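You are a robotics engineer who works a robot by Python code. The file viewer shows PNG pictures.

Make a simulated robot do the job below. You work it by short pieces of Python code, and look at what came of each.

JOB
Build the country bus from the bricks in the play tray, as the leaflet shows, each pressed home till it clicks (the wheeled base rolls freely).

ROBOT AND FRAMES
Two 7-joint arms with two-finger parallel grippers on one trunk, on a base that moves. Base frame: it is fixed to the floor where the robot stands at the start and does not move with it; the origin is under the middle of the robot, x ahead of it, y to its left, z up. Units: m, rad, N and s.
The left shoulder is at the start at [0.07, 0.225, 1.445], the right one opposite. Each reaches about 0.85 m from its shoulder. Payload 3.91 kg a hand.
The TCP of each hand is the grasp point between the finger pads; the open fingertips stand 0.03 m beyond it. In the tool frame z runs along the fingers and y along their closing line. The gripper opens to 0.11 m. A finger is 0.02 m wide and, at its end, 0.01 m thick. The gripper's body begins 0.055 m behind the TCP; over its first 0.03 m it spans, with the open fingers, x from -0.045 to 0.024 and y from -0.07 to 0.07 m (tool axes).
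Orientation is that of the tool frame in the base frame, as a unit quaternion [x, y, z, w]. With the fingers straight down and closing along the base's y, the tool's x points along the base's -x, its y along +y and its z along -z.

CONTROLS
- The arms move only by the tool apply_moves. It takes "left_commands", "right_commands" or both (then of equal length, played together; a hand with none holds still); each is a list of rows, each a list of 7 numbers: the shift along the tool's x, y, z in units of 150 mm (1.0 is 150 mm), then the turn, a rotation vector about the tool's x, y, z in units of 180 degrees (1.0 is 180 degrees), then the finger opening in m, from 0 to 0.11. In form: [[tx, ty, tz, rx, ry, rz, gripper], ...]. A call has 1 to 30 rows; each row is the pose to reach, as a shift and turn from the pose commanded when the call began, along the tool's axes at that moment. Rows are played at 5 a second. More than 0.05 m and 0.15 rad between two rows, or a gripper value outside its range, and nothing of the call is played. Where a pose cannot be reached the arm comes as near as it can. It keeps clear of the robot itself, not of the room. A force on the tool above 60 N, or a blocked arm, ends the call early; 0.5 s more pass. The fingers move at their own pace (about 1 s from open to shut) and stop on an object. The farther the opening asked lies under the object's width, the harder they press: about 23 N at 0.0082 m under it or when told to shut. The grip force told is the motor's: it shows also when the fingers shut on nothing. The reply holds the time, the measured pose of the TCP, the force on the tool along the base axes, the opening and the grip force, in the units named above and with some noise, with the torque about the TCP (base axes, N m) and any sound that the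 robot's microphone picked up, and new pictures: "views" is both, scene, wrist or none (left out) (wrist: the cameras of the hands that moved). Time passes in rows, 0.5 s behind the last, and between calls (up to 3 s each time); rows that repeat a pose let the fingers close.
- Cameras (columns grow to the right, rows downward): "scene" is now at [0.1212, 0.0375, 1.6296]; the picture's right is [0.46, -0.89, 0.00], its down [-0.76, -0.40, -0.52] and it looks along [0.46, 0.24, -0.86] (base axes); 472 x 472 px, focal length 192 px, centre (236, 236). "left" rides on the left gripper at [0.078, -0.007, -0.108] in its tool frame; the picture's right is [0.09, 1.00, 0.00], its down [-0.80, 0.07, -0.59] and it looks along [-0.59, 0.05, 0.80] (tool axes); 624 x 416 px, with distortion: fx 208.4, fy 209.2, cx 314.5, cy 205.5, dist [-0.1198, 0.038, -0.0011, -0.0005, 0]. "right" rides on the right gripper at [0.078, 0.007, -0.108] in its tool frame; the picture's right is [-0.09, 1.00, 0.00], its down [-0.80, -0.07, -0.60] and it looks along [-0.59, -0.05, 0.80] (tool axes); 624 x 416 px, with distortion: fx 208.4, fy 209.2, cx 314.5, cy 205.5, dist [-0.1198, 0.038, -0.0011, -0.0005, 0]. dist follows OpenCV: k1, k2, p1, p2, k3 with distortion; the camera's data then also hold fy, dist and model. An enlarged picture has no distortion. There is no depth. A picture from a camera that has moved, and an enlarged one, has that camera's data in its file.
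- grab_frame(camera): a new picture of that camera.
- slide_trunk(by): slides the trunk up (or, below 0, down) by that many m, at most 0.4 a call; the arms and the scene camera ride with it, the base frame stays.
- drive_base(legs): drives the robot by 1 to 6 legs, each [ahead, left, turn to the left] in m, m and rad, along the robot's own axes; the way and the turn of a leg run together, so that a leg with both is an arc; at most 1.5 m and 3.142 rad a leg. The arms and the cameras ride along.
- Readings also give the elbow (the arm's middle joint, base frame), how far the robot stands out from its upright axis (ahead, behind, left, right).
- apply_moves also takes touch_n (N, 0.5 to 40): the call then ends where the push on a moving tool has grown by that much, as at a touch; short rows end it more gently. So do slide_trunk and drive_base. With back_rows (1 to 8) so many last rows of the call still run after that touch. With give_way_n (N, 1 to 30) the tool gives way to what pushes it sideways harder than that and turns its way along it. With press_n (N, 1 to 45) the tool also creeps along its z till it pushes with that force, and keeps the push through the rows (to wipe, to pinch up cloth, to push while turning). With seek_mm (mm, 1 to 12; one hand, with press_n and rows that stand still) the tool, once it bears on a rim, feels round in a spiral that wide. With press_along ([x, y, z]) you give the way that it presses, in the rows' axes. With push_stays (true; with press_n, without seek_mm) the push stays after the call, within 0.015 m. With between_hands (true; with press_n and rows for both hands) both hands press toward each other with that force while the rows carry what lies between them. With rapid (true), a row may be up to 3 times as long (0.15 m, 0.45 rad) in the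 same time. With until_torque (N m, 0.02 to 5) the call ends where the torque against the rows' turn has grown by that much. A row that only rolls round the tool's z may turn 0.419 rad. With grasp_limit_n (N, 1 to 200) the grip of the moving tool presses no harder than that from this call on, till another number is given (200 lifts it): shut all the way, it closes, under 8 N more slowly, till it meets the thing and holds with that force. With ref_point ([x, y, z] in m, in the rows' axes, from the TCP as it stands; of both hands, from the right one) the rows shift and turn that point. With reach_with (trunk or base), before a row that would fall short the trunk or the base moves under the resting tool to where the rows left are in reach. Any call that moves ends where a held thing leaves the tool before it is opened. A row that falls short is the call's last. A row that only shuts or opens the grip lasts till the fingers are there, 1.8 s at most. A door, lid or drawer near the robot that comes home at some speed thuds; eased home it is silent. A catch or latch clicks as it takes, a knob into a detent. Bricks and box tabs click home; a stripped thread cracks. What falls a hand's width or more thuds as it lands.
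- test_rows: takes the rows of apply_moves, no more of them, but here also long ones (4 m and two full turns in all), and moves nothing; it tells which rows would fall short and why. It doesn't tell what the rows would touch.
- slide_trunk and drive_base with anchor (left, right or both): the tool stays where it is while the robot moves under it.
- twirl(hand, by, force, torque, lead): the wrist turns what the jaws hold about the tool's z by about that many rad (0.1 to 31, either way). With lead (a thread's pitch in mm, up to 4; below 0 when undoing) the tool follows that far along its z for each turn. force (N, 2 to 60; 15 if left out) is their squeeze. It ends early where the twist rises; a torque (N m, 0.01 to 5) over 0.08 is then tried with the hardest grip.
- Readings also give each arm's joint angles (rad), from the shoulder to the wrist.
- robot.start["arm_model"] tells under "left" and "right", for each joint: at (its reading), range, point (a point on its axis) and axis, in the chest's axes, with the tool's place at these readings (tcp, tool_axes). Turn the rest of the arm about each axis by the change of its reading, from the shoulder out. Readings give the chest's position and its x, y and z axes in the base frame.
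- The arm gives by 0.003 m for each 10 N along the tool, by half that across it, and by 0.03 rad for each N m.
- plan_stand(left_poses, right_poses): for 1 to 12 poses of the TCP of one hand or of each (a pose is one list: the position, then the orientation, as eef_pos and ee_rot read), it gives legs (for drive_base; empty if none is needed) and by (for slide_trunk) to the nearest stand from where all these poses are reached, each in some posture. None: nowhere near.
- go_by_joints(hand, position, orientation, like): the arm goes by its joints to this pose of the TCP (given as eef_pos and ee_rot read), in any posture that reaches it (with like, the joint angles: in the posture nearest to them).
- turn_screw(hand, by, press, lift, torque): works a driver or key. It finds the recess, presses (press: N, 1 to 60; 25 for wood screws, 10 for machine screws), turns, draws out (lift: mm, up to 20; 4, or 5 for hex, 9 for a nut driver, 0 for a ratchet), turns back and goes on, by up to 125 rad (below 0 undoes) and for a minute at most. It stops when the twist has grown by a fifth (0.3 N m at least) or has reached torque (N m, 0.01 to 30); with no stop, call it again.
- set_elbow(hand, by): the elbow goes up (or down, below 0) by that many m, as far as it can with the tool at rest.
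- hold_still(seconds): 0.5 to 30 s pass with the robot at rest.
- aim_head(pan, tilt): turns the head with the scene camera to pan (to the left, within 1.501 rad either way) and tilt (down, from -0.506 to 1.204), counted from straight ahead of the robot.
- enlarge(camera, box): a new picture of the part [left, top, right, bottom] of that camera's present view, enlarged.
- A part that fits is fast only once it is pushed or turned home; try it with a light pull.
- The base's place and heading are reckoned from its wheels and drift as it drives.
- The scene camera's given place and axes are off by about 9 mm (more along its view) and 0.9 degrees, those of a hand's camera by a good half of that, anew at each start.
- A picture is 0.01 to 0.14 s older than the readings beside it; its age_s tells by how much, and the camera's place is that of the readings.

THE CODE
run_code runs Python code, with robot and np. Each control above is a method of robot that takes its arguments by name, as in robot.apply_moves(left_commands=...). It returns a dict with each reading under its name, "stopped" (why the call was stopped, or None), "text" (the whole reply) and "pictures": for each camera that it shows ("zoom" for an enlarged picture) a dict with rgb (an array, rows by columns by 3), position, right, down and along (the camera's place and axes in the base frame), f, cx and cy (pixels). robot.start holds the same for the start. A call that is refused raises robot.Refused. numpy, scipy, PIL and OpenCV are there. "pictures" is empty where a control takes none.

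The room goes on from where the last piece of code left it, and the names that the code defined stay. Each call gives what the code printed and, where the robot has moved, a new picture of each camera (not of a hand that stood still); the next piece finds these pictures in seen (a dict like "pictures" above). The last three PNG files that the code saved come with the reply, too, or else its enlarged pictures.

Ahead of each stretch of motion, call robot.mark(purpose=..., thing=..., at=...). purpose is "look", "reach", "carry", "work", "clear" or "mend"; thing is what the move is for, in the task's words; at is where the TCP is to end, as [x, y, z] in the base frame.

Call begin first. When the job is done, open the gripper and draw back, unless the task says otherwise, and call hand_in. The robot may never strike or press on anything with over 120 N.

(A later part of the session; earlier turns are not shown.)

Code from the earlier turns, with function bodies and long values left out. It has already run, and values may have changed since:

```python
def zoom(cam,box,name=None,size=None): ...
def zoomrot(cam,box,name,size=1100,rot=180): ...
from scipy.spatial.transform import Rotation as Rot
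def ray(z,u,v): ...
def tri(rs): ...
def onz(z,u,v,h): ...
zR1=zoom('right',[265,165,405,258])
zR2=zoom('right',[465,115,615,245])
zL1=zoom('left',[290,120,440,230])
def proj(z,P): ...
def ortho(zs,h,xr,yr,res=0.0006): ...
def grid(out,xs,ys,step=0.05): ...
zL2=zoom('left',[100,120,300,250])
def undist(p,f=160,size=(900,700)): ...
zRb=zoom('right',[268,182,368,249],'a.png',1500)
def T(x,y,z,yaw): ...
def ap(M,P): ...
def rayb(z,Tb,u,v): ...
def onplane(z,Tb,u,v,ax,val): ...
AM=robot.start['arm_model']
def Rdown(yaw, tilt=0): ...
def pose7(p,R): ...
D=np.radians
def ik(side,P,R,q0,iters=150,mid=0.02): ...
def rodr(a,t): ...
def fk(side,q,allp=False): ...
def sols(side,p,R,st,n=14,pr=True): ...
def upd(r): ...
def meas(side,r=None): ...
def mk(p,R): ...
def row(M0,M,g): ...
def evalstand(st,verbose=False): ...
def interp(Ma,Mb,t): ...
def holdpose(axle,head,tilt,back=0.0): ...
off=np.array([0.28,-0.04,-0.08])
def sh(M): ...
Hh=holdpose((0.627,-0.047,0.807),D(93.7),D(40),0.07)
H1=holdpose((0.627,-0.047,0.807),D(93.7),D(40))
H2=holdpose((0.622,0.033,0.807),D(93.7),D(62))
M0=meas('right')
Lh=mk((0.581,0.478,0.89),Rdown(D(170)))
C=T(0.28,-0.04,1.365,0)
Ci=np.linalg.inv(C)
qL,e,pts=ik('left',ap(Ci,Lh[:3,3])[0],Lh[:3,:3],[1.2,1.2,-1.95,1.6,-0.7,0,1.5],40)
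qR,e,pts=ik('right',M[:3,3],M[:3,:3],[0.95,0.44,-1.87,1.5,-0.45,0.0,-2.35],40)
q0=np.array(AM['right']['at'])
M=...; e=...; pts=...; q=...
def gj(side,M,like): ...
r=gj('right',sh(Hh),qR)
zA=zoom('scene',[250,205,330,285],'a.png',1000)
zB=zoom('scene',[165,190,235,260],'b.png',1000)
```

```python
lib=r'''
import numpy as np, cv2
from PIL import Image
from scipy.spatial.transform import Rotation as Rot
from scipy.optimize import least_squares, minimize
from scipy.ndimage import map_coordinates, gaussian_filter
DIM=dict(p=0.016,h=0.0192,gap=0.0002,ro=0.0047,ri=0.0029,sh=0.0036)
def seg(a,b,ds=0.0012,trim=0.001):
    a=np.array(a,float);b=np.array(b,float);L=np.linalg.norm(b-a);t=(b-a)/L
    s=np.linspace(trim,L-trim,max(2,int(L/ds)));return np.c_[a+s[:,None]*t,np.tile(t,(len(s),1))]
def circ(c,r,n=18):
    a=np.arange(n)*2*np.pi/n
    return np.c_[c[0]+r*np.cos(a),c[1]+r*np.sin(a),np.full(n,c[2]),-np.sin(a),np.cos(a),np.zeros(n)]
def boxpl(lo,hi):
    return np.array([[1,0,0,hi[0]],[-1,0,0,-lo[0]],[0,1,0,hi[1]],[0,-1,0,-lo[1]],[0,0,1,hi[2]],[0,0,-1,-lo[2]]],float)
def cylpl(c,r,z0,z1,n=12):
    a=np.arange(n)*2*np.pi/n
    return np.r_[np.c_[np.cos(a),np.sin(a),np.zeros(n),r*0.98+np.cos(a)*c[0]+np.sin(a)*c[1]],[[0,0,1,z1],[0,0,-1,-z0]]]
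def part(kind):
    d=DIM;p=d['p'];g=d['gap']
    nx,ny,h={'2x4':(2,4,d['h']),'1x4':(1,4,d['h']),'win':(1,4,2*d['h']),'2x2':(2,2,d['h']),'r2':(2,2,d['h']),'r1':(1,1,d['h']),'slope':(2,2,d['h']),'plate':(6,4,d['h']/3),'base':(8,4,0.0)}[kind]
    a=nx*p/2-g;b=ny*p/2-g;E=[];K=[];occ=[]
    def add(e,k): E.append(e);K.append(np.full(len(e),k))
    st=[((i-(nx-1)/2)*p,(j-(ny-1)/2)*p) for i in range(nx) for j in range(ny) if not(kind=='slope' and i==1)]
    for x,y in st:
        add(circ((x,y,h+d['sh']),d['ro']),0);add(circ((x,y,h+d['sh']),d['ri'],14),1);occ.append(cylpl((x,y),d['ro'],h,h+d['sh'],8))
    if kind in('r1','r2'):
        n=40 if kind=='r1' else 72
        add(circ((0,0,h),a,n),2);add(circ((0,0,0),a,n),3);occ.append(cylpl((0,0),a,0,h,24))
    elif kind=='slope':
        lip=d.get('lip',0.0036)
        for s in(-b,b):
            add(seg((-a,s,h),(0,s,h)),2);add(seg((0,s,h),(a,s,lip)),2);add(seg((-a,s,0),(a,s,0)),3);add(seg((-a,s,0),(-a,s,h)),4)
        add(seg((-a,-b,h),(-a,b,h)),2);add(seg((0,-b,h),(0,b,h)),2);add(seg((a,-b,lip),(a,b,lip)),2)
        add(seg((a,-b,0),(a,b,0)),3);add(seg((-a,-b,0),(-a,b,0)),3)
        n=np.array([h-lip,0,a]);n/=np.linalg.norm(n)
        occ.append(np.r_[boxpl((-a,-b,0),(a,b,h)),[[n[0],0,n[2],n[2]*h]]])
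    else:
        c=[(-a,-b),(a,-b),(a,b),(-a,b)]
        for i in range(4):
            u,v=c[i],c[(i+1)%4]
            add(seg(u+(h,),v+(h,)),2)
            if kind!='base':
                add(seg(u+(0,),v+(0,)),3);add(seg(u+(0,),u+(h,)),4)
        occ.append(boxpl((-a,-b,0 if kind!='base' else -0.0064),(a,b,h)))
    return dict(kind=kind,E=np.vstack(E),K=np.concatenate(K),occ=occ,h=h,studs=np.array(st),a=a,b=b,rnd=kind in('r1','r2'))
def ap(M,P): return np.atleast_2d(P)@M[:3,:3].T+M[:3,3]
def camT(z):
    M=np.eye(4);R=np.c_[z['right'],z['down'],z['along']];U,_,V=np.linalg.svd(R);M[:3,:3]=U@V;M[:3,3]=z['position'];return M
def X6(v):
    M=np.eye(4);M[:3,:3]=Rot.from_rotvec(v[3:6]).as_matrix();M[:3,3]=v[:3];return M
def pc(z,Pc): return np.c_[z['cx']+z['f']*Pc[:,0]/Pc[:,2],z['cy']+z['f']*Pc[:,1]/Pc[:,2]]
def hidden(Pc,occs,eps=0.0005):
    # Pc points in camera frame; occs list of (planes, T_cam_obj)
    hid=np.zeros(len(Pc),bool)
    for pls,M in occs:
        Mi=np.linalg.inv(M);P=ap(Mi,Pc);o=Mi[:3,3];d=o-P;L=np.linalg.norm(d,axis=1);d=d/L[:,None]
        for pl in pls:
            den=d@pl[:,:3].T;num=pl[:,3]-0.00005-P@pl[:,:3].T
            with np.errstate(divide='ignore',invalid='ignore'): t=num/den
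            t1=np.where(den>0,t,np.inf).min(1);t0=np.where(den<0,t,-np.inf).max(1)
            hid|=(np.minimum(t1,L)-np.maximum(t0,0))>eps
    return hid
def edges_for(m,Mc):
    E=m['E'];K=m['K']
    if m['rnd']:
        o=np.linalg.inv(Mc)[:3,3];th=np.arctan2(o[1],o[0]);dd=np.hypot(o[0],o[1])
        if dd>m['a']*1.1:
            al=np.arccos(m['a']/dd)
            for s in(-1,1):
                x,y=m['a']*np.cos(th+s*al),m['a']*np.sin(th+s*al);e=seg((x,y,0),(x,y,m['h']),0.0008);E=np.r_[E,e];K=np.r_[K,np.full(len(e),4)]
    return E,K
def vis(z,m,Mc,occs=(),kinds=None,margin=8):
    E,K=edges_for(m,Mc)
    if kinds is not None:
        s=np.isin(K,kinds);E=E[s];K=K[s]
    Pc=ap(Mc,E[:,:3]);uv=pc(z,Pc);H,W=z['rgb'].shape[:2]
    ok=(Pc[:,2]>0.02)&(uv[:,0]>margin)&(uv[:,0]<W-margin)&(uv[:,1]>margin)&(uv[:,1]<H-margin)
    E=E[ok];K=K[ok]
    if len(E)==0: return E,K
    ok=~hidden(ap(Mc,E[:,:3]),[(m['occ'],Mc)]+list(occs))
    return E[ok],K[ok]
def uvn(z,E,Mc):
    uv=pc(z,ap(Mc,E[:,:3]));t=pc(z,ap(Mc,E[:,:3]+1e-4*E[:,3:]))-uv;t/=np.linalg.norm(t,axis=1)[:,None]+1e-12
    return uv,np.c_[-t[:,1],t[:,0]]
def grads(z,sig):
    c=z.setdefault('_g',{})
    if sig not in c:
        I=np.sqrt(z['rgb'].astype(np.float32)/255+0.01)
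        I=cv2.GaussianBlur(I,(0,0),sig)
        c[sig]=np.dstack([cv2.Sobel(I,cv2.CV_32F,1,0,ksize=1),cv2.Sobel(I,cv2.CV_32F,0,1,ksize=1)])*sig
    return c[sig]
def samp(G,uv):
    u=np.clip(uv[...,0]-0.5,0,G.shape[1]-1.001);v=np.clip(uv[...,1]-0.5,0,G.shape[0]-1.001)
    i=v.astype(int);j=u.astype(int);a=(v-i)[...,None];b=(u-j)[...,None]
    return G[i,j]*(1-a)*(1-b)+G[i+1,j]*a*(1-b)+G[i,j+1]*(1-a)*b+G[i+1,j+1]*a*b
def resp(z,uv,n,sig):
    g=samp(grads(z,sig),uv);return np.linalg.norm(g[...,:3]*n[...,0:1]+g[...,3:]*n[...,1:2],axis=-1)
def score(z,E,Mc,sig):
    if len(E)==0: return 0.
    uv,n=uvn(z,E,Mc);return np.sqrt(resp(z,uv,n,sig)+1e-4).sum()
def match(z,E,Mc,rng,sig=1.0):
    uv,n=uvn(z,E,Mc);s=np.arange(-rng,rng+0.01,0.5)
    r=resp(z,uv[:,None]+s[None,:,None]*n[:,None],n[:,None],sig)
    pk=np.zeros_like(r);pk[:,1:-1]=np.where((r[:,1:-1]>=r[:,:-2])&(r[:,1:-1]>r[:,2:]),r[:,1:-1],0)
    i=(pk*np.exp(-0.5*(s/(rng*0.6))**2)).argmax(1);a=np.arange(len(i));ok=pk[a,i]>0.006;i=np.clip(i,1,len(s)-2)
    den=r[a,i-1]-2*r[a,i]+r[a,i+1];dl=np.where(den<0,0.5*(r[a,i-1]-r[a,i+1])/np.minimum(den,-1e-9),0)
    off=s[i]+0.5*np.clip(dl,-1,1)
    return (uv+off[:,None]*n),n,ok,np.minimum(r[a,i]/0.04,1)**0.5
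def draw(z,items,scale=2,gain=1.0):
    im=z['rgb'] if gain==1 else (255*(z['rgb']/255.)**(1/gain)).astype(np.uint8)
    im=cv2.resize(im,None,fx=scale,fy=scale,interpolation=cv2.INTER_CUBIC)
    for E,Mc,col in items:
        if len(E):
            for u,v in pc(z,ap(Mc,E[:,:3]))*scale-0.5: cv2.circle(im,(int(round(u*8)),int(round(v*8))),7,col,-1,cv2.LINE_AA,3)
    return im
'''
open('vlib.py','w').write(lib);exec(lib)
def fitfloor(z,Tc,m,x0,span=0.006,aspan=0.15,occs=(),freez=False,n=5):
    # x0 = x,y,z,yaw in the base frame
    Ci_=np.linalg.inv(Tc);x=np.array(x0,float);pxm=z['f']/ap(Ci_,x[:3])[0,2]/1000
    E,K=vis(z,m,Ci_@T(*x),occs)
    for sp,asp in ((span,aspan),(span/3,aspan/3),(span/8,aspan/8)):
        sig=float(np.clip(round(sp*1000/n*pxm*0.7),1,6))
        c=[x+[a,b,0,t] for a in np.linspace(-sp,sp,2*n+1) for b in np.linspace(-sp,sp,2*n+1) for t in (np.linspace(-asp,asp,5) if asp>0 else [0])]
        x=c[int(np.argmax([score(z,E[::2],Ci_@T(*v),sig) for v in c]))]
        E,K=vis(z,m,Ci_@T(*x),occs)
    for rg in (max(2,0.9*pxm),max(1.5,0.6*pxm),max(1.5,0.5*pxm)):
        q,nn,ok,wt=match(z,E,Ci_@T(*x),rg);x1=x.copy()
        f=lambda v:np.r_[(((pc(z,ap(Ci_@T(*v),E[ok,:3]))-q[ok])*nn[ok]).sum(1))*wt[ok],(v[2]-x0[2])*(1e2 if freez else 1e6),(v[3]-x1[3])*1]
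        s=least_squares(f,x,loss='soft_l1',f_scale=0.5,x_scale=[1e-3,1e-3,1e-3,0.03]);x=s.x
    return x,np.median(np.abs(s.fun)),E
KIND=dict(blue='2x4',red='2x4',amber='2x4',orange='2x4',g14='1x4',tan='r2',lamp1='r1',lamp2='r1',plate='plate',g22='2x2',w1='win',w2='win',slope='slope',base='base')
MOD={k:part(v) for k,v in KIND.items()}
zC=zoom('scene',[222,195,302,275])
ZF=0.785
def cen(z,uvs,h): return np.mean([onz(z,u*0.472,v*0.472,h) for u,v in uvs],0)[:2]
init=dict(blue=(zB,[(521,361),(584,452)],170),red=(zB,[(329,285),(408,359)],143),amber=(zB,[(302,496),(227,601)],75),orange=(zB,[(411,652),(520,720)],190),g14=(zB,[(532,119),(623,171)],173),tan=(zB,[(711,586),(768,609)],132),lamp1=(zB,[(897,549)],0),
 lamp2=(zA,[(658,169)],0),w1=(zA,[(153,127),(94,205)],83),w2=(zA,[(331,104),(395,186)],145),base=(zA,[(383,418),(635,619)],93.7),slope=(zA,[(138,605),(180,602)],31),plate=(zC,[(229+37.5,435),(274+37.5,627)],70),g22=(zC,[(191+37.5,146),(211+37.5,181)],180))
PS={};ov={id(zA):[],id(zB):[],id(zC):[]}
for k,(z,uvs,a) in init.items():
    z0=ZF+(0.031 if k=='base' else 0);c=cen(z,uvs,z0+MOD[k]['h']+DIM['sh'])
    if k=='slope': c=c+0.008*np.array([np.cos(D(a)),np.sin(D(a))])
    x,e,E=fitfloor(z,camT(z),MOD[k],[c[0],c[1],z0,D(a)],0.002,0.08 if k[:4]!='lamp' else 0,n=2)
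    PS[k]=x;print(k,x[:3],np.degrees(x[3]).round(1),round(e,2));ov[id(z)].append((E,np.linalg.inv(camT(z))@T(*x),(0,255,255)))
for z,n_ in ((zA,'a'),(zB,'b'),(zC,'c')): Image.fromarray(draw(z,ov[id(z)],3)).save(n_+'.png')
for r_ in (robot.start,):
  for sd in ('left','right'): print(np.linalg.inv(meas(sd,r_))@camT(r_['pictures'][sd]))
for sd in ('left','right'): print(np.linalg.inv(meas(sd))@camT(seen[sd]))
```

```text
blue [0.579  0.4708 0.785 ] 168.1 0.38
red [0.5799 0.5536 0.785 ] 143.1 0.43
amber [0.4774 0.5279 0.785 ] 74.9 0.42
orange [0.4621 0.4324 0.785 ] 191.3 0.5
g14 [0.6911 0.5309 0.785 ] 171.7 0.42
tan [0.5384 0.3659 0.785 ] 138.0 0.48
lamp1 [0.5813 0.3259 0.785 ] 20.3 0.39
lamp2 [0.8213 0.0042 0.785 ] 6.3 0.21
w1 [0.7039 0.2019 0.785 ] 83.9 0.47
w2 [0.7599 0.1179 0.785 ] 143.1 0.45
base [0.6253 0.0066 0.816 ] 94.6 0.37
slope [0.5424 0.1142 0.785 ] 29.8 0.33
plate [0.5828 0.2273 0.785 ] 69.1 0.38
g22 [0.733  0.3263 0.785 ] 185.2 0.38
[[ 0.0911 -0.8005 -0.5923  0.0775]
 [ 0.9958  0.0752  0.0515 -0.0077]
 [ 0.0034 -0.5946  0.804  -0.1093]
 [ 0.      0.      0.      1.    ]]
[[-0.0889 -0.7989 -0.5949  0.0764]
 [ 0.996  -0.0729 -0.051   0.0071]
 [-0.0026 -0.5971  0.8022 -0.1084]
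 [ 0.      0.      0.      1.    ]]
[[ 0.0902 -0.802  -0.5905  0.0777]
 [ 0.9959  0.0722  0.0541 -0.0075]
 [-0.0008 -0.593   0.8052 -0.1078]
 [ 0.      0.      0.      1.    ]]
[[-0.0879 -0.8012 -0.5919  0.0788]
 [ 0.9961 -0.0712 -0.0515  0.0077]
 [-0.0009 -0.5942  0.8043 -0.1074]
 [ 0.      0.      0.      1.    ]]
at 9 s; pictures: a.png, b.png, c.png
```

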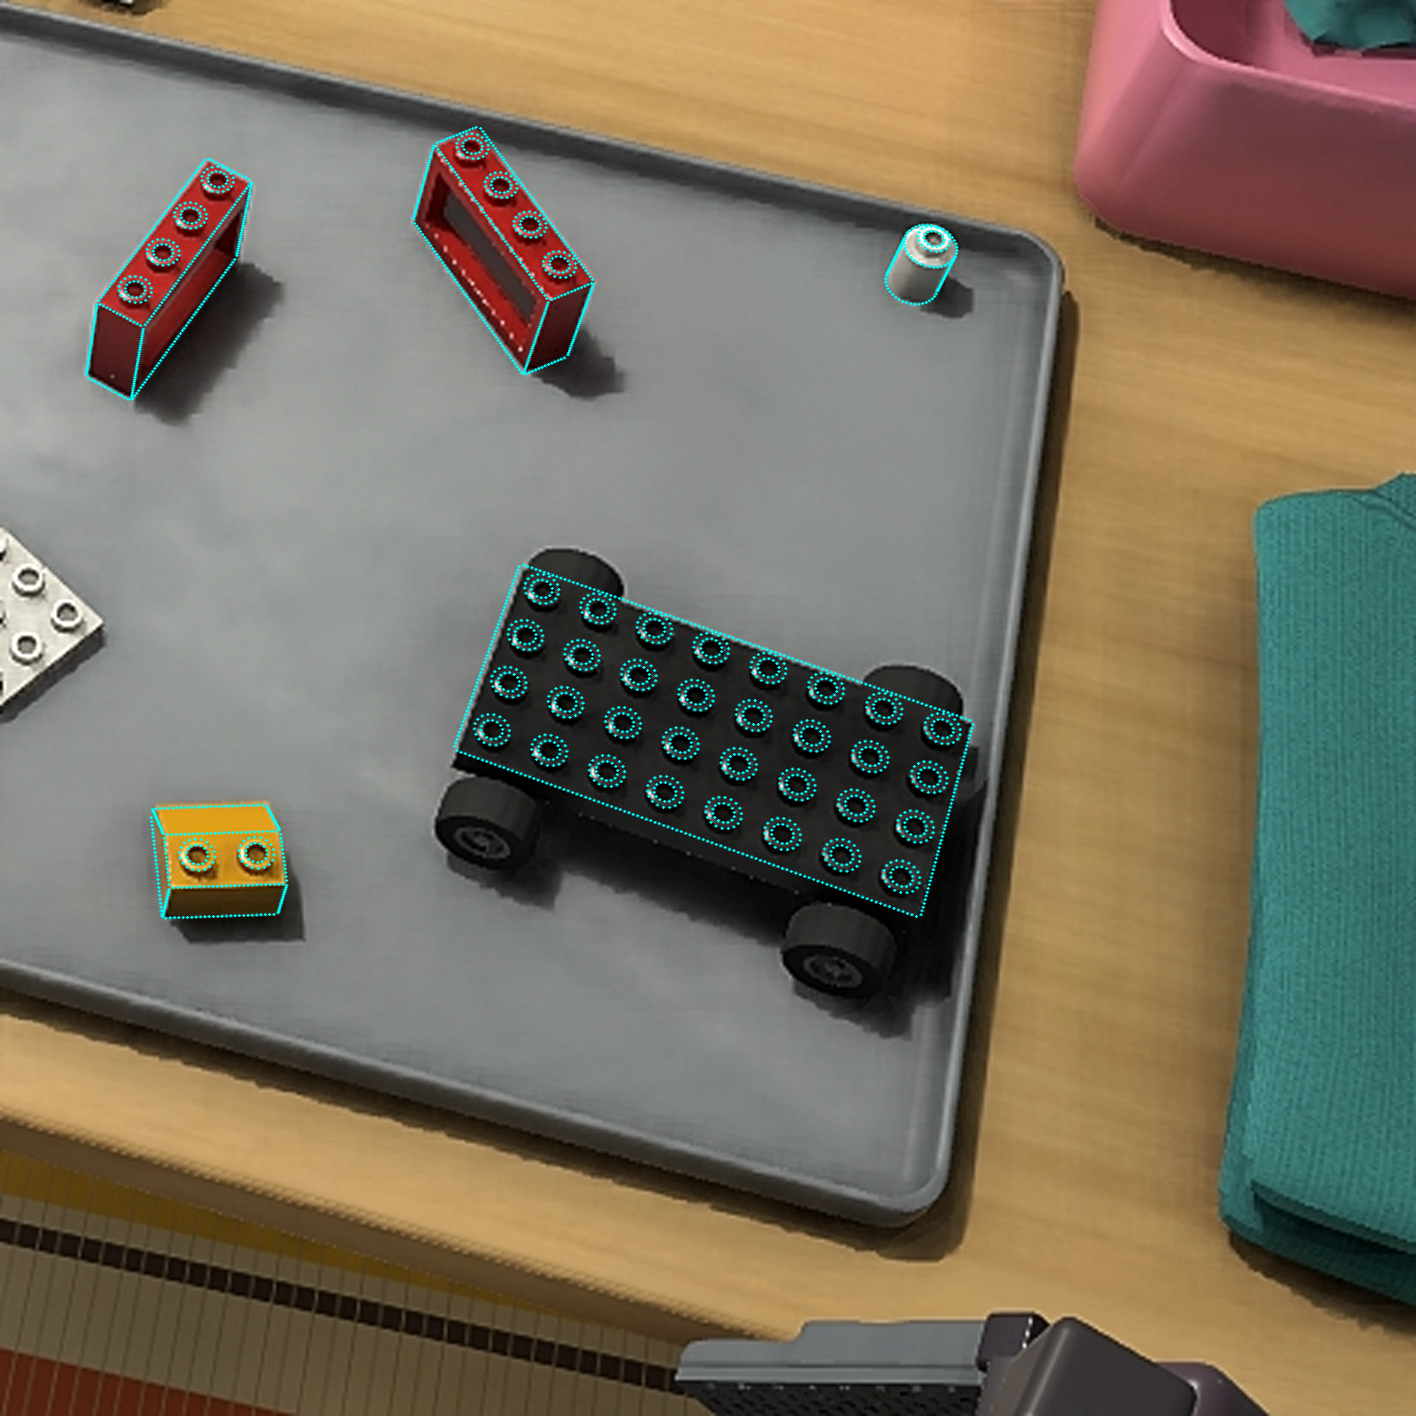

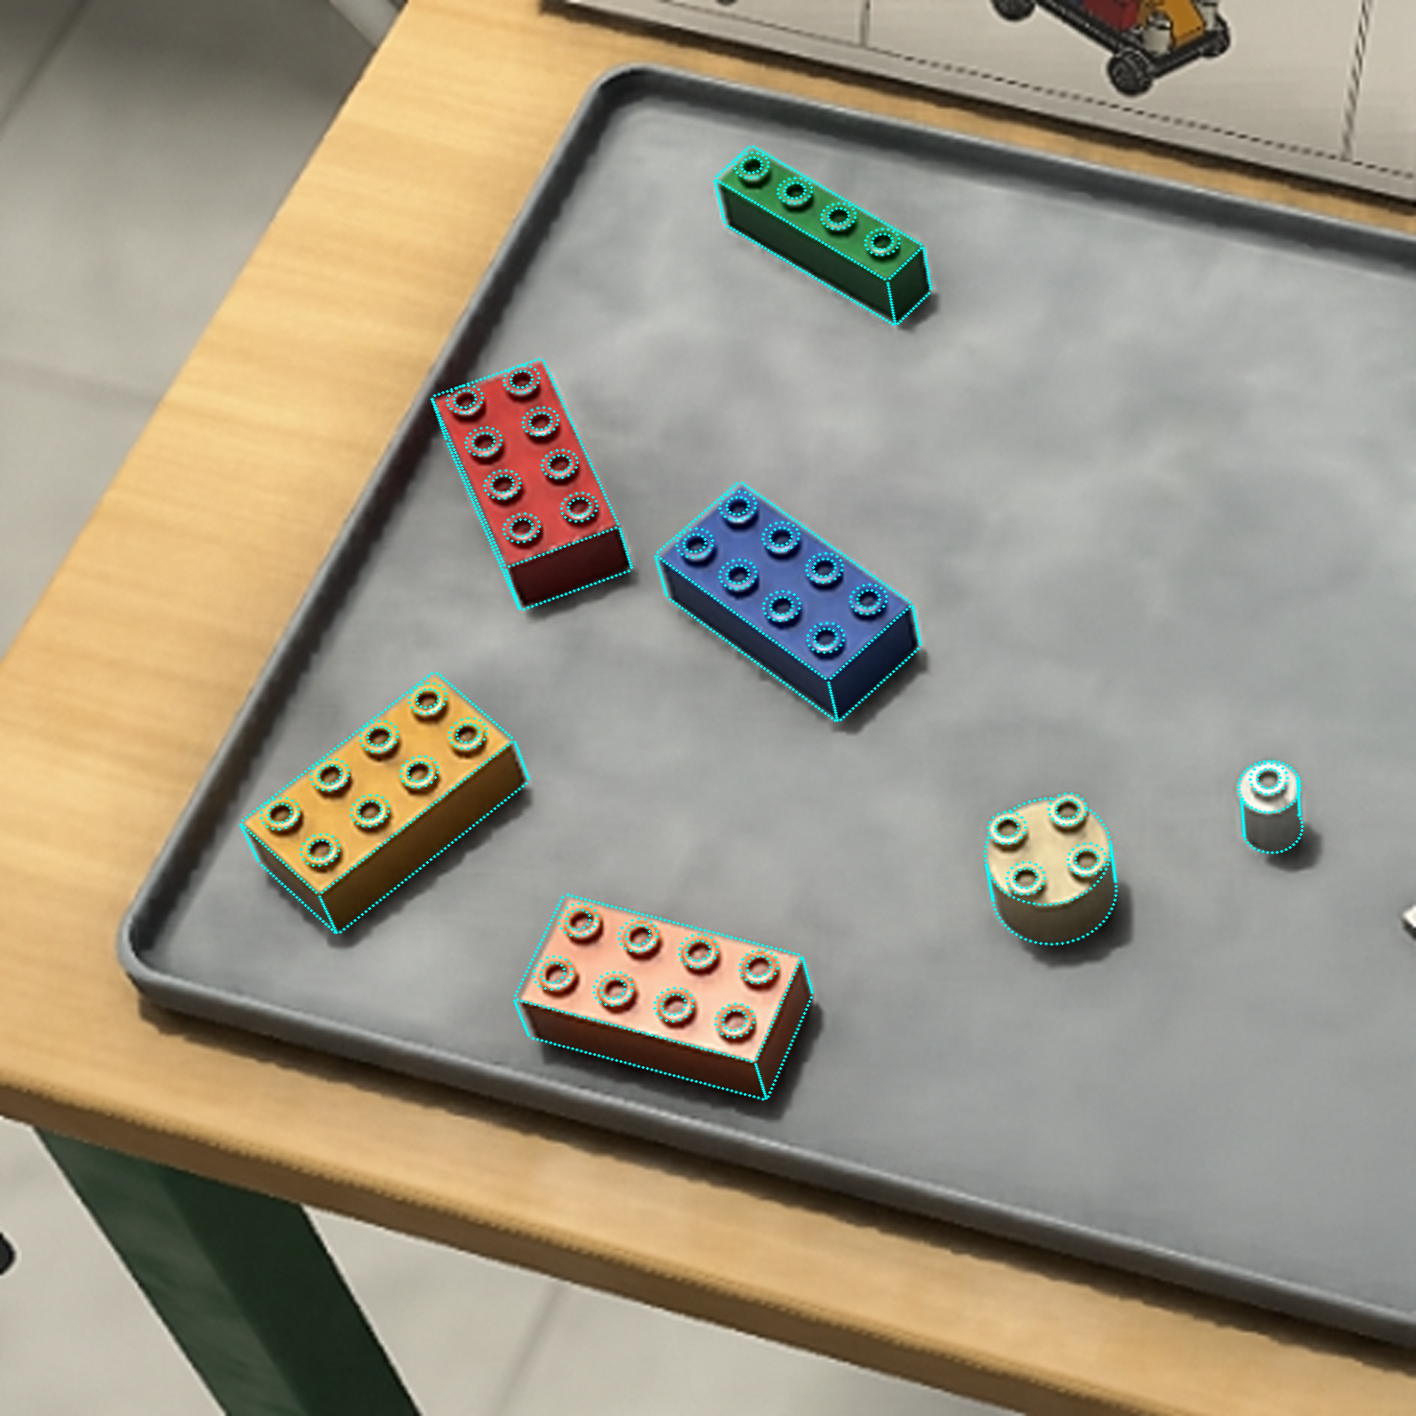

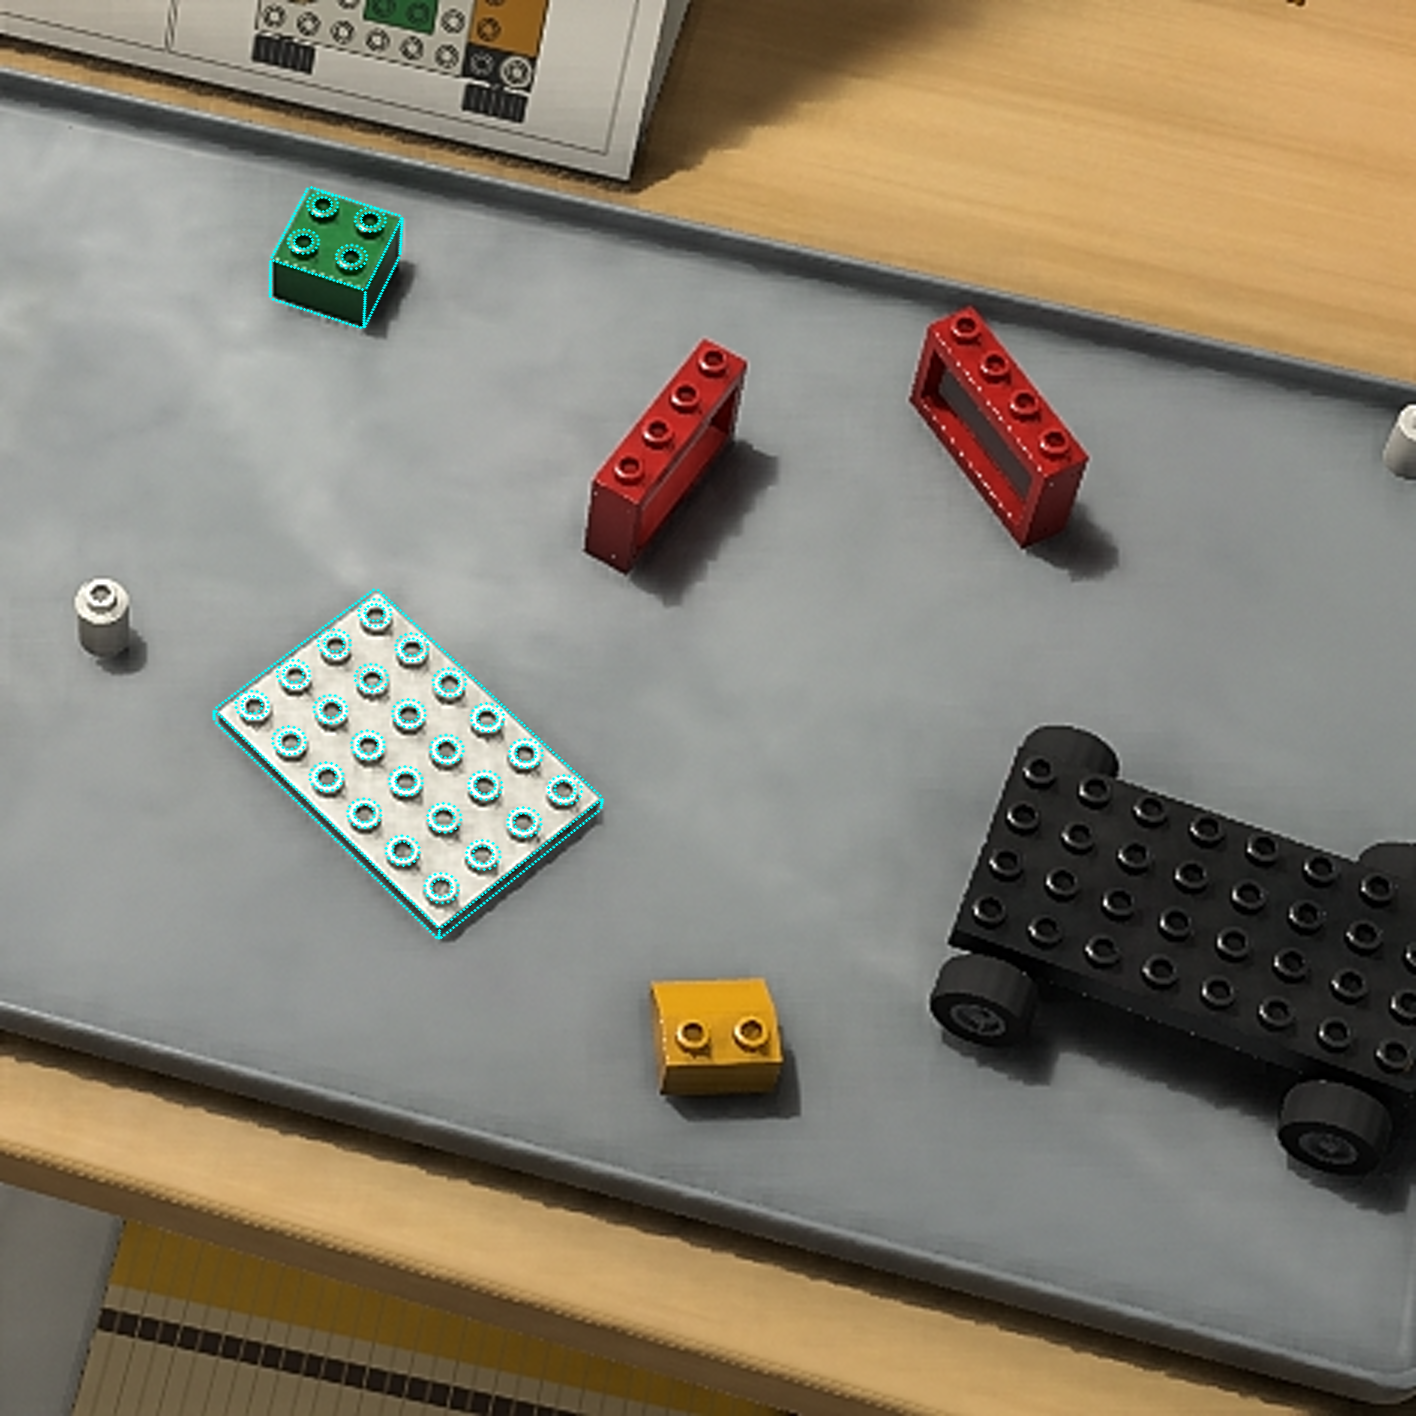

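```python
zR5=zoom('right',[455,100,590,220]);zR6=zoom('right',[420,0,560,110])
zR7=zoom('right',[520,0,624,115],'a.png',1000)
FT={}
FT['Ra']=zoom('right',[165,160,269,229]);FT['Rb']=zoom('right',[350,150,454,219])
FT['La']=zoom('left',[170,140,274,209]);FT['Lb']=zoom('left',[360,150,464,219])
def gam(a,g=1.8): return (255*(a/255.)**(1/g)).astype(np.uint8)
Image.fromarray(cv2.resize(gam(np.hstack([FT['Ra']['rgb'],FT['Rb']['rgb']])),None,fx=1.5,fy=1.5,interpolation=cv2.INTER_CUBIC)).save('b.png')
Image.fromarray(cv2.resize(gam(np.hstack([FT['La']['rgb'],FT['Lb']['rgb']])),None,fx=1.5,fy=1.5,interpolation=cv2.INTER_CUBIC)).save('c.png')
Xs={sd:[np.linalg.inv(meas(sd,robot.start))@camT(robot.start['pictures'][sd]),np.linalg.inv(meas(sd))@camT(seen[sd])] for sd in('left','right')}
for i in range(6):
    r=robot.grab_frame(camera='left')
    if i==0: print(r.keys(),r['text'])
    print(r['pictures']['left']['position'],r['pictures']['left']['along'])
```

```text
dict_keys(['stopped', 'text', 'taken', 'pictures']) taken
[0.2225 0.524  1.0779] [ 0.5923 -0.052  -0.804 ]
[0.2225 0.524  1.0779] [ 0.5923 -0.052  -0.804 ]
[0.2225 0.524  1.0779] [ 0.5923 -0.052  -0.804 ]
[0.2225 0.524  1.0779] [ 0.5923 -0.052  -0.804 ]
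[0.2225 0.524  1.0779] [ 0.5923 -0.052  -0.804 ]
[0.2225 0.524  1.0779] [ 0.5923 -0.052  -0.804 ]
at 9 s; pictures: a.png, b.png, c.png
```

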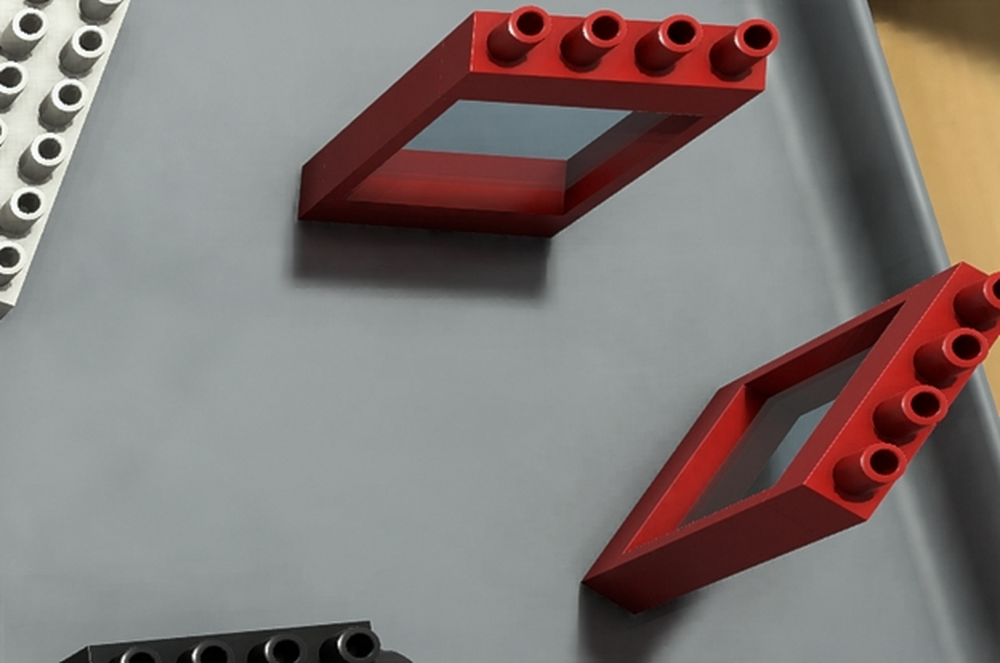

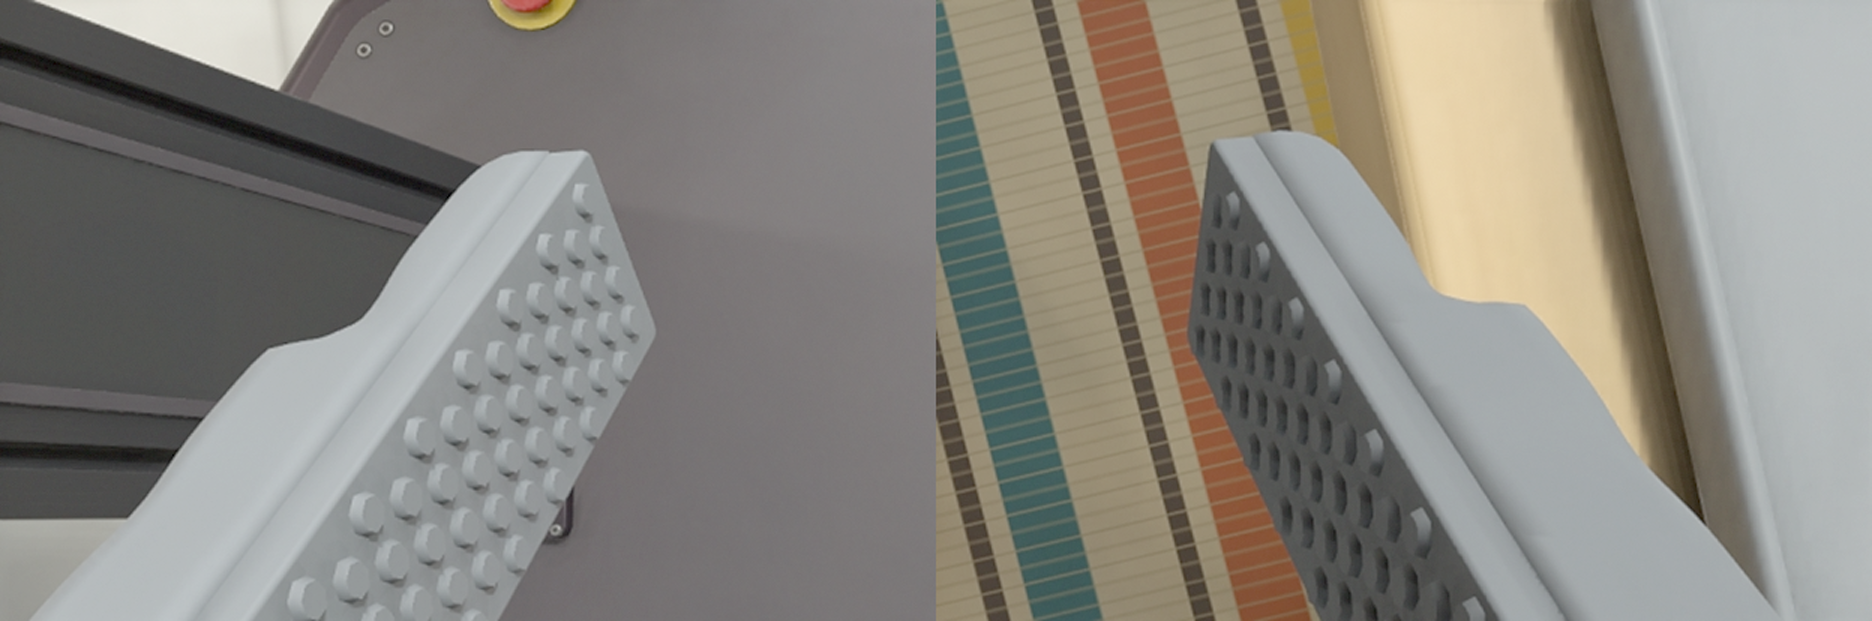

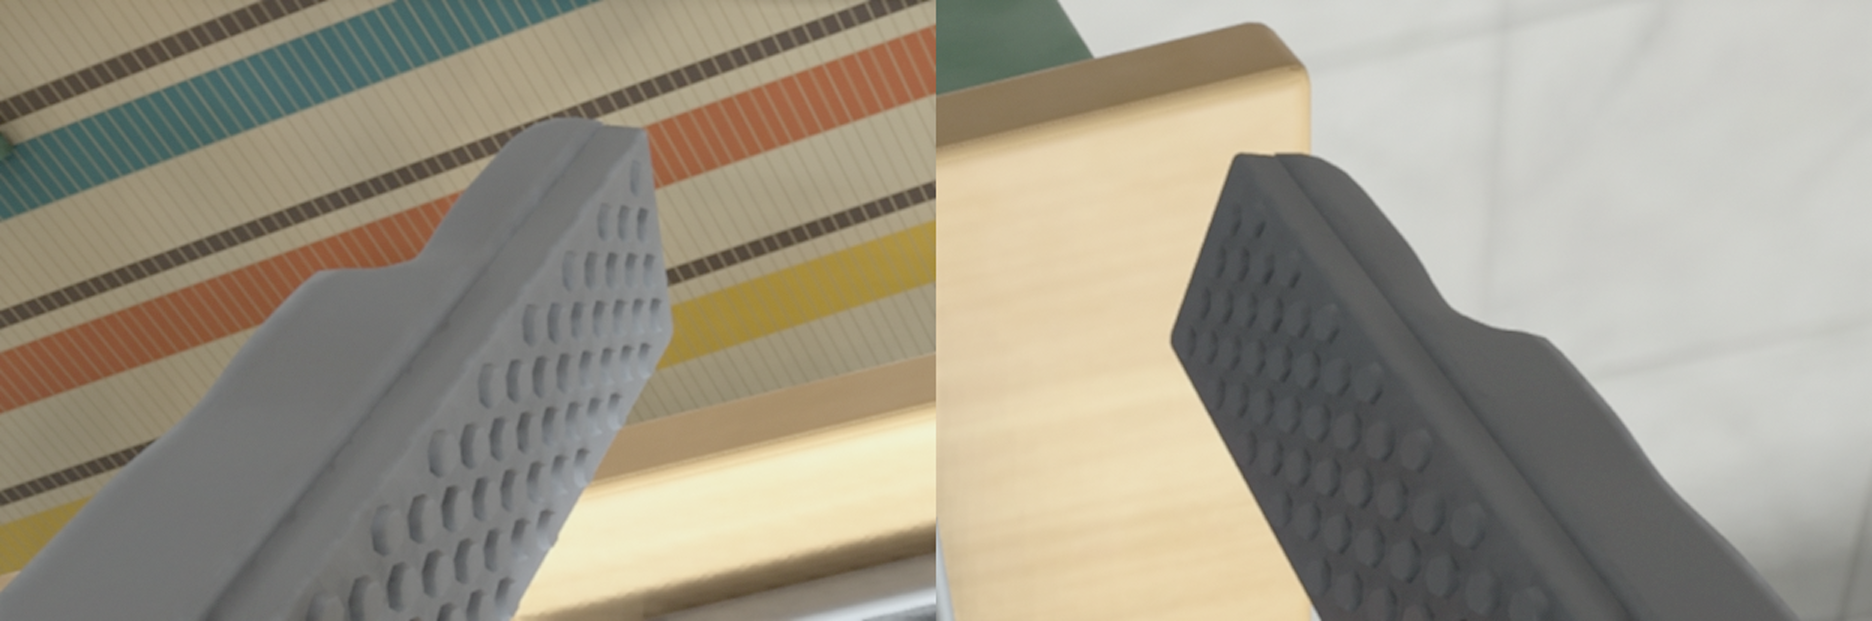

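```python
def avgT(L):
    return mk(np.mean([M[:3,3] for M in L],0),Rot.from_matrix([M[:3,:3] for M in L]).mean().as_matrix())
Mir=np.diag([1,-1,1,1.]);MirC=np.diag([-1,1,1,1.])
XN={'right':avgT(Xs['right']+[Mir@M@MirC for M in Xs['left']])};XN['left']=Mir@XN['right']@MirC
print(XN)
TIP={'right':[(FT['Ra'],(586,150),(0.01,-0.055,0.03)),(FT['Ra'],(656,332),(-0.01,-0.055,0.03)),(FT['Rb'],(277,140),(0.01,0.055,0.03)),(FT['Rb'],(251,338),(-0.01,0.055,0.03))],
'left':[(FT['La'],(643,127),(0.01,-0.055,0.03)),(FT['La'],(673,335),(-0.01,-0.055,0.03)),(FT['Lb'],(302,152),(0.01,0.055,0.03)),(FT['Lb'],(234,340),(-0.01,0.055,0.03))]}
def tipres(sd,X,wd=1.0,dy=0,dz=0):
    Xi=np.linalg.inv(X)
    return np.concatenate([(pc(z,ap(Xi,(P[0]*wd,P[1]+np.sign(P[1])*dy,P[2]+dz)))[0]-np.array(uv)/1.5) for z,uv,P in TIP[sd]])
for sd in TIP:
    print(sd,tipres(sd,XN[sd]))
    s=least_squares(lambda v:np.r_[tipres(sd,XN[sd]@X6(v),v[6]),v[:3]/0.003,v[3:6]/0.005],np.r_[np.zeros(6),1]);print(s.x,s.fun,XN[sd][:3,:3]@s.x[:3])
```

```text
{'right': array([[-0.0895, -0.8006, -0.5924,  0.0776],
       [ 0.996 , -0.0729, -0.052 ,  0.0075],
       [-0.0015, -0.5947,  0.8039, -0.1082],
       [ 0.    ,  0.    ,  0.    ,  1.    ]]), 'left': array([[ 0.0895, -0.8006, -0.5924,  0.0776],
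       [ 0.996 ,  0.0729,  0.052 , -0.0075],
       [ 0.0015, -0.5947,  0.8039, -0.1082],
       [ 0.    ,  0.    ,  0.    ,  1.    ]])}
right [65.6197 -4.6151 61.2482 -2.7857 30.9508 -9.3564 30.6307 -7.6372]
[ 0.0057 -0.0018  0.0063 -0.0015  0.0038 -0.0076  0.9517] [ 0.6503 -0.1025 -0.4919  0.5087 -0.4708 -0.1674  0.393  -0.228   1.9044 -0.6155  2.112  -0.2913  0.7539 -1.5235] [-0.0028  0.0055  0.0062]
left [  8.5122  59.2237   6.0209  53.1801 -35.0782  53.4842 -31.742   50.4457]
[-0.0017  0.0054  0.0076 -0.0044 -0.0007  0.0014  0.9582] [ 0.7118  0.4284 -0.6497 -0.4335 -0.3625 -0.6302  0.2396  0.7315 -0.5674  1.8084  2.529  -0.8836 -0.1398  0.285 ] [-0.009  -0.0009  0.0029]
at 9 s; pictures: none, as the robot has not moved
```

```python
robot.mark(purpose='reach',thing='wheeled base',at=[float(v) for v in Hh[:3,3]])
r=upd(robot.drive_base(legs=[[0.28,-0.04,0.0]]));print(r['text'])
if r['stopped'] is None:
    r=upd(robot.slide_trunk(by=-0.08));print(r['text'])
```

```text
time: 12.3
left_eef_pos: [0.5732, 0.4794, 0.9723]
left_ee_rot: [0.087, 0.996, -0.001, 0.001]
left_ft_force: [-0.1, 0.6, -0.4]
left_torque: [-0.04, -0.03, 0.01]
left_finger_gap: 0.11
left_gripper_force: 0.1
left_joint angles: [0.637, 1.511, -1.347, 1.592, -0.871, -0.059, 1.447]
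left_elbow: [0.3718, 0.4855, 1.416]
right_eef_pos: [0.6234, -0.1025, 0.9575]
right_ee_rot: [0.642, 0.686, 0.233, -0.25]
right_ft_force: [-1.8, -0.7, -0.1]
right_torque: [-0.02, 0.01, 0.02]
right_finger_gap: 0.11
right_gripper_force: 0.0
right_joint angles: [0.983, 0.827, -1.812, 1.71, -0.497, 0.096, -2.515]
right_elbow: [0.526, -0.4712, 1.3223]
trunk travel left (down, up): [-0.941, -0.001]
robot x, y, heading: [0.2747, -0.0394, -0.001]
stands out: [0.422, 0.268, 0.589, 0.505]
chest position: [0.2591, -0.0374, 1.4469]
chest axes: [[0.9999, 0.0013, 0.0114], [-0.0013, 1.0, -0.0013], [-0.0114, 0.0013, 0.9999]]
head pan, tilt: [0.482, 1.025]
time: 13.8
left_eef_pos: [0.5721, 0.4788, 0.8941]
left_ee_rot: [0.087, 0.996, -0.001, 0.001]
left_ft_force: [-0.2, 0.2, 0.4]
left_torque: [-0.03, -0.03, 0.01]
left_finger_gap: 0.11
left_gripper_force: 0.1
left_joint angles: [0.609, 1.515, -1.316, 1.597, -0.874, -0.061, 1.449]
left_elbow: [0.3684, 0.4872, 1.3394]
right_eef_pos: [0.6237, -0.1021, 0.8795]
right_ee_rot: [0.642, 0.686, 0.233, -0.25]
right_ft_force: [0.2, 0.5, 0.3]
right_torque: [-0.01, -0.02, -0.01]
right_finger_gap: 0.11
right_gripper_force: 0.0
right_joint angles: [0.984, 0.829, -1.813, 1.714, -0.496, 0.094, -2.513]
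right_elbow: [0.5238, -0.4705, 1.2415]
trunk travel left (down, up): [-0.861, 0.079]
robot x, y, heading: [0.2746, -0.0393, -0.001]
stands out: [0.421, 0.268, 0.588, 0.506]
chest position: [0.2585, -0.0371, 1.3679]
chest axes: [[0.9999, 0.0014, 0.0122], [-0.0014, 1.0, -0.0012], [-0.0122, 0.0012, 0.9999]]
head pan, tilt: [0.483, 1.025]
at 14 s; pictures: scene, right, left
```

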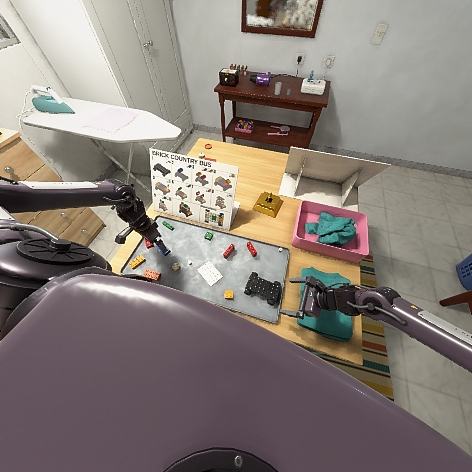

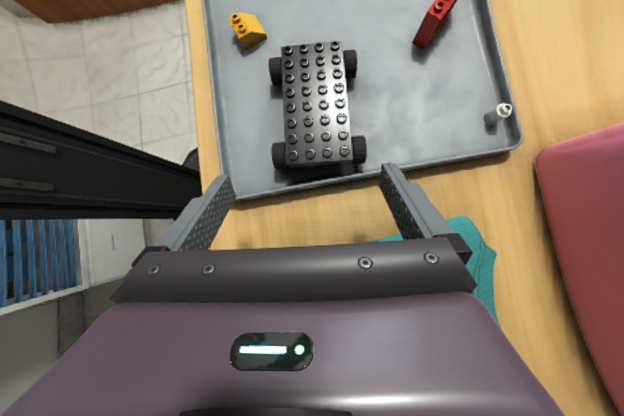

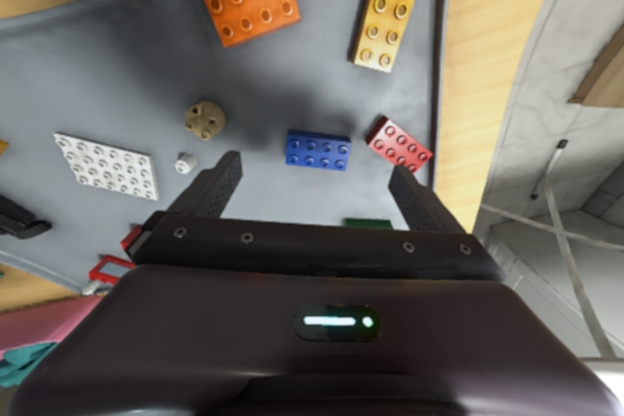

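```python
XC={'right':XN['right']@X6([0.0057,-0.0018,0.0063,-0.0015,0.0038,-0.0076]),'left':XN['left']@X6([-0.0017,0.0054,0.0076,-0.0044,-0.0007,0.0014])}
def toolT(z,sd): return camT(z)@np.linalg.inv(XN[sd])
def trueC(z,sd): return toolT(z,sd)@XC[sd]
def rawuv(Pc):
    uv,_=cv2.projectPoints(np.asarray(Pc,float),np.zeros(3),np.zeros(3),np.array([[208.4,0,314.5],[0,209.2,205.5],[0,0,1]]),np.array([-0.1198,0.038,-0.0011,-0.0005,0]));return uv[:,0]
def shot(sd,Pw,pad=10,minw=104):
    # enlarged picture that holds the world points Pw
    p=robot.grab_frame(camera=sd)['pictures'][sd]
    uv=rawuv(ap(np.linalg.inv(trueC(p,sd)),Pw));lo=uv.min(0)-pad;hi=uv.max(0)+pad;c=(lo+hi)/2
    w_=max(hi[0]-lo[0],(hi[1]-lo[1])*1.5,minw);h_=w_/1.5
    c=np.clip(c,[w_/2,h_/2],[624-w_/2,416-h_/2])
    z=zoom(sd,[c[0]-w_/2,c[1]-h_/2,c[0]+w_/2,c[1]+h_/2]);z['sd']=sd;return z
def corners(m,M): return ap(M,[(x,y,h) for x in(-m['a'],m['a']) for y in(-m['b'],m['b']) for h in(0,m['h']+0.004)])
def fingers(gap,X):
    pl=[]
    for s in(-1,1):
        y0,y1=sorted((s*(gap/2-0.0003),s*(gap/2+0.0115)));pl.append(boxpl((-0.0108,y0,-0.06),(0.0108,y1,0.0307)))
        y0,y1=sorted((s*(gap/2),s*(gap/2+0.0175)));pl.append(boxpl((-0.012,y0,-0.06),(0.012,y1,0.008)))
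    pl.append(boxpl((-0.045,-0.075,-0.09),(0.026,0.075,-0.053)))
    return (pl,np.linalg.inv(X))
V=[]  # calibration views: dict(z, sd, epoch, name, gap)
def addview(z,sd,ep,names,gap=0.11):
    for n_ in names: V.append(dict(z=z,sd=sd,ep=ep,name=n_,gap=gap))
for n_ in ['blue','red','tan','lamp1','plate','amber']:
    addview(shot('left',corners(MOD[n_],T(*PS[n_])),14),'left',1,[n_])
for n_ in ['base','slope','lamp2']:
    addview(shot('right',corners(MOD[n_],T(*PS[n_])),14),'right',1,[n_])
addview(zRb,'right',0,['base']);addview(zR1,'right',0,['slope']);addview(zR2,'right',0,['blue','red','amber','tan','orange','g14'])
addview(zR5,'right',0,['base']);addview(zR6,'right',0,['plate']);addview(zR7,'right',0,['w1','w2'])
addview(zL1,'left',0,['blue','tan','orange','lamp1']);addview(zL2,'left',0,['plate'])
ims=[]
for v in V:
    z=v['z'];Tc=trueC(z,v['sd']);oc=[fingers(v['gap'],XC[v['sd']])]
    x,e,E=fitfloor(z,Tc,MOD[v['name']],PS[v['name']],0.014,0.05 if v['name'][:4]!='lamp' else 0,oc,freez=v['ep']==1,n=5)
    v['Mc']=np.linalg.inv(Tc)@T(*x);print(v['sd'],v['ep'],v['name'],x[:3],np.degrees(x[3]).round(1),round(e,2))
    ims.append(cv2.resize(draw(z,[(E,v['Mc'],(0,255,255))],1),(468,310),interpolation=cv2.INTER_AREA))
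def sheet(ims,nc):
    ims=list(ims)+[np.zeros_like(ims[0])]*((-len(ims))%nc);return np.vstack([np.hstack(ims[i:i+nc]) for i in range(0,len(ims),nc)])
Image.fromarray(sheet(ims[:9],3)).save('a.png');Image.fromarray(sheet(ims[9:],4)).save('b.png')
```

```text
left 1 blue [0.5874 0.4774 0.782 ] 167.6 0.48
left 1 red [0.5902 0.5628 0.7813] 142.9 0.49
left 1 tan [0.5444 0.3701 0.7821] 136.9 0.37
left 1 lamp1 [0.5854 0.3328 0.7873] 9.0 0.32
left 1 plate [0.5867 0.2296 0.7844] 68.3 0.42
left 1 amber [0.4845 0.5377 0.7813] 74.1 0.3
right 1 base [0.6267 0.0032 0.8159] 94.0 0.54
right 1 slope [0.5455 0.1139 0.7833] 29.4 0.41
right 1 lamp2 [0.8261 0.0038 0.7827] 1.9 0.38
right 0 base [0.6321 0.0052 0.816 ] 94.0 0.32
right 0 slope [0.5493 0.1147 0.785 ] 29.3 0.29
right 0 blue [0.5904 0.4799 0.785 ] 168.0 0.32
right 0 red [0.5891 0.5605 0.785 ] 143.7 0.43
right 0 amber [0.4875 0.5396 0.785 ] 74.1 0.41
right 0 tan [0.5483 0.3724 0.785 ] 137.0 0.44
right 0 orange [0.4711 0.4404 0.785 ] 190.7 0.44
right 0 g14 [0.7061 0.5417 0.785 ] 171.9 0.27
right 0 base [0.6304 0.0064 0.816 ] 94.0 0.42
right 0 plate [0.5888 0.2306 0.785 ] 68.7 0.28
right 0 w1 [0.7124 0.2046 0.785 ] 82.7 0.41
right 0 w2 [0.7689 0.1194 0.785 ] 144.0 0.22
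left 0 blue [0.5901 0.4756 0.785 ] 167.7 0.43
left 0 tan [0.5479 0.3694 0.785 ] 137.0 0.36
left 0 orange [0.4714 0.4373 0.785 ] 190.7 0.46
left 0 lamp1 [0.5759 0.3236 0.785 ] 20.3 0.47
left 0 plate [0.5908 0.2278 0.785 ] 68.3 0.21
at 14 s; pictures: a.png, b.png
```

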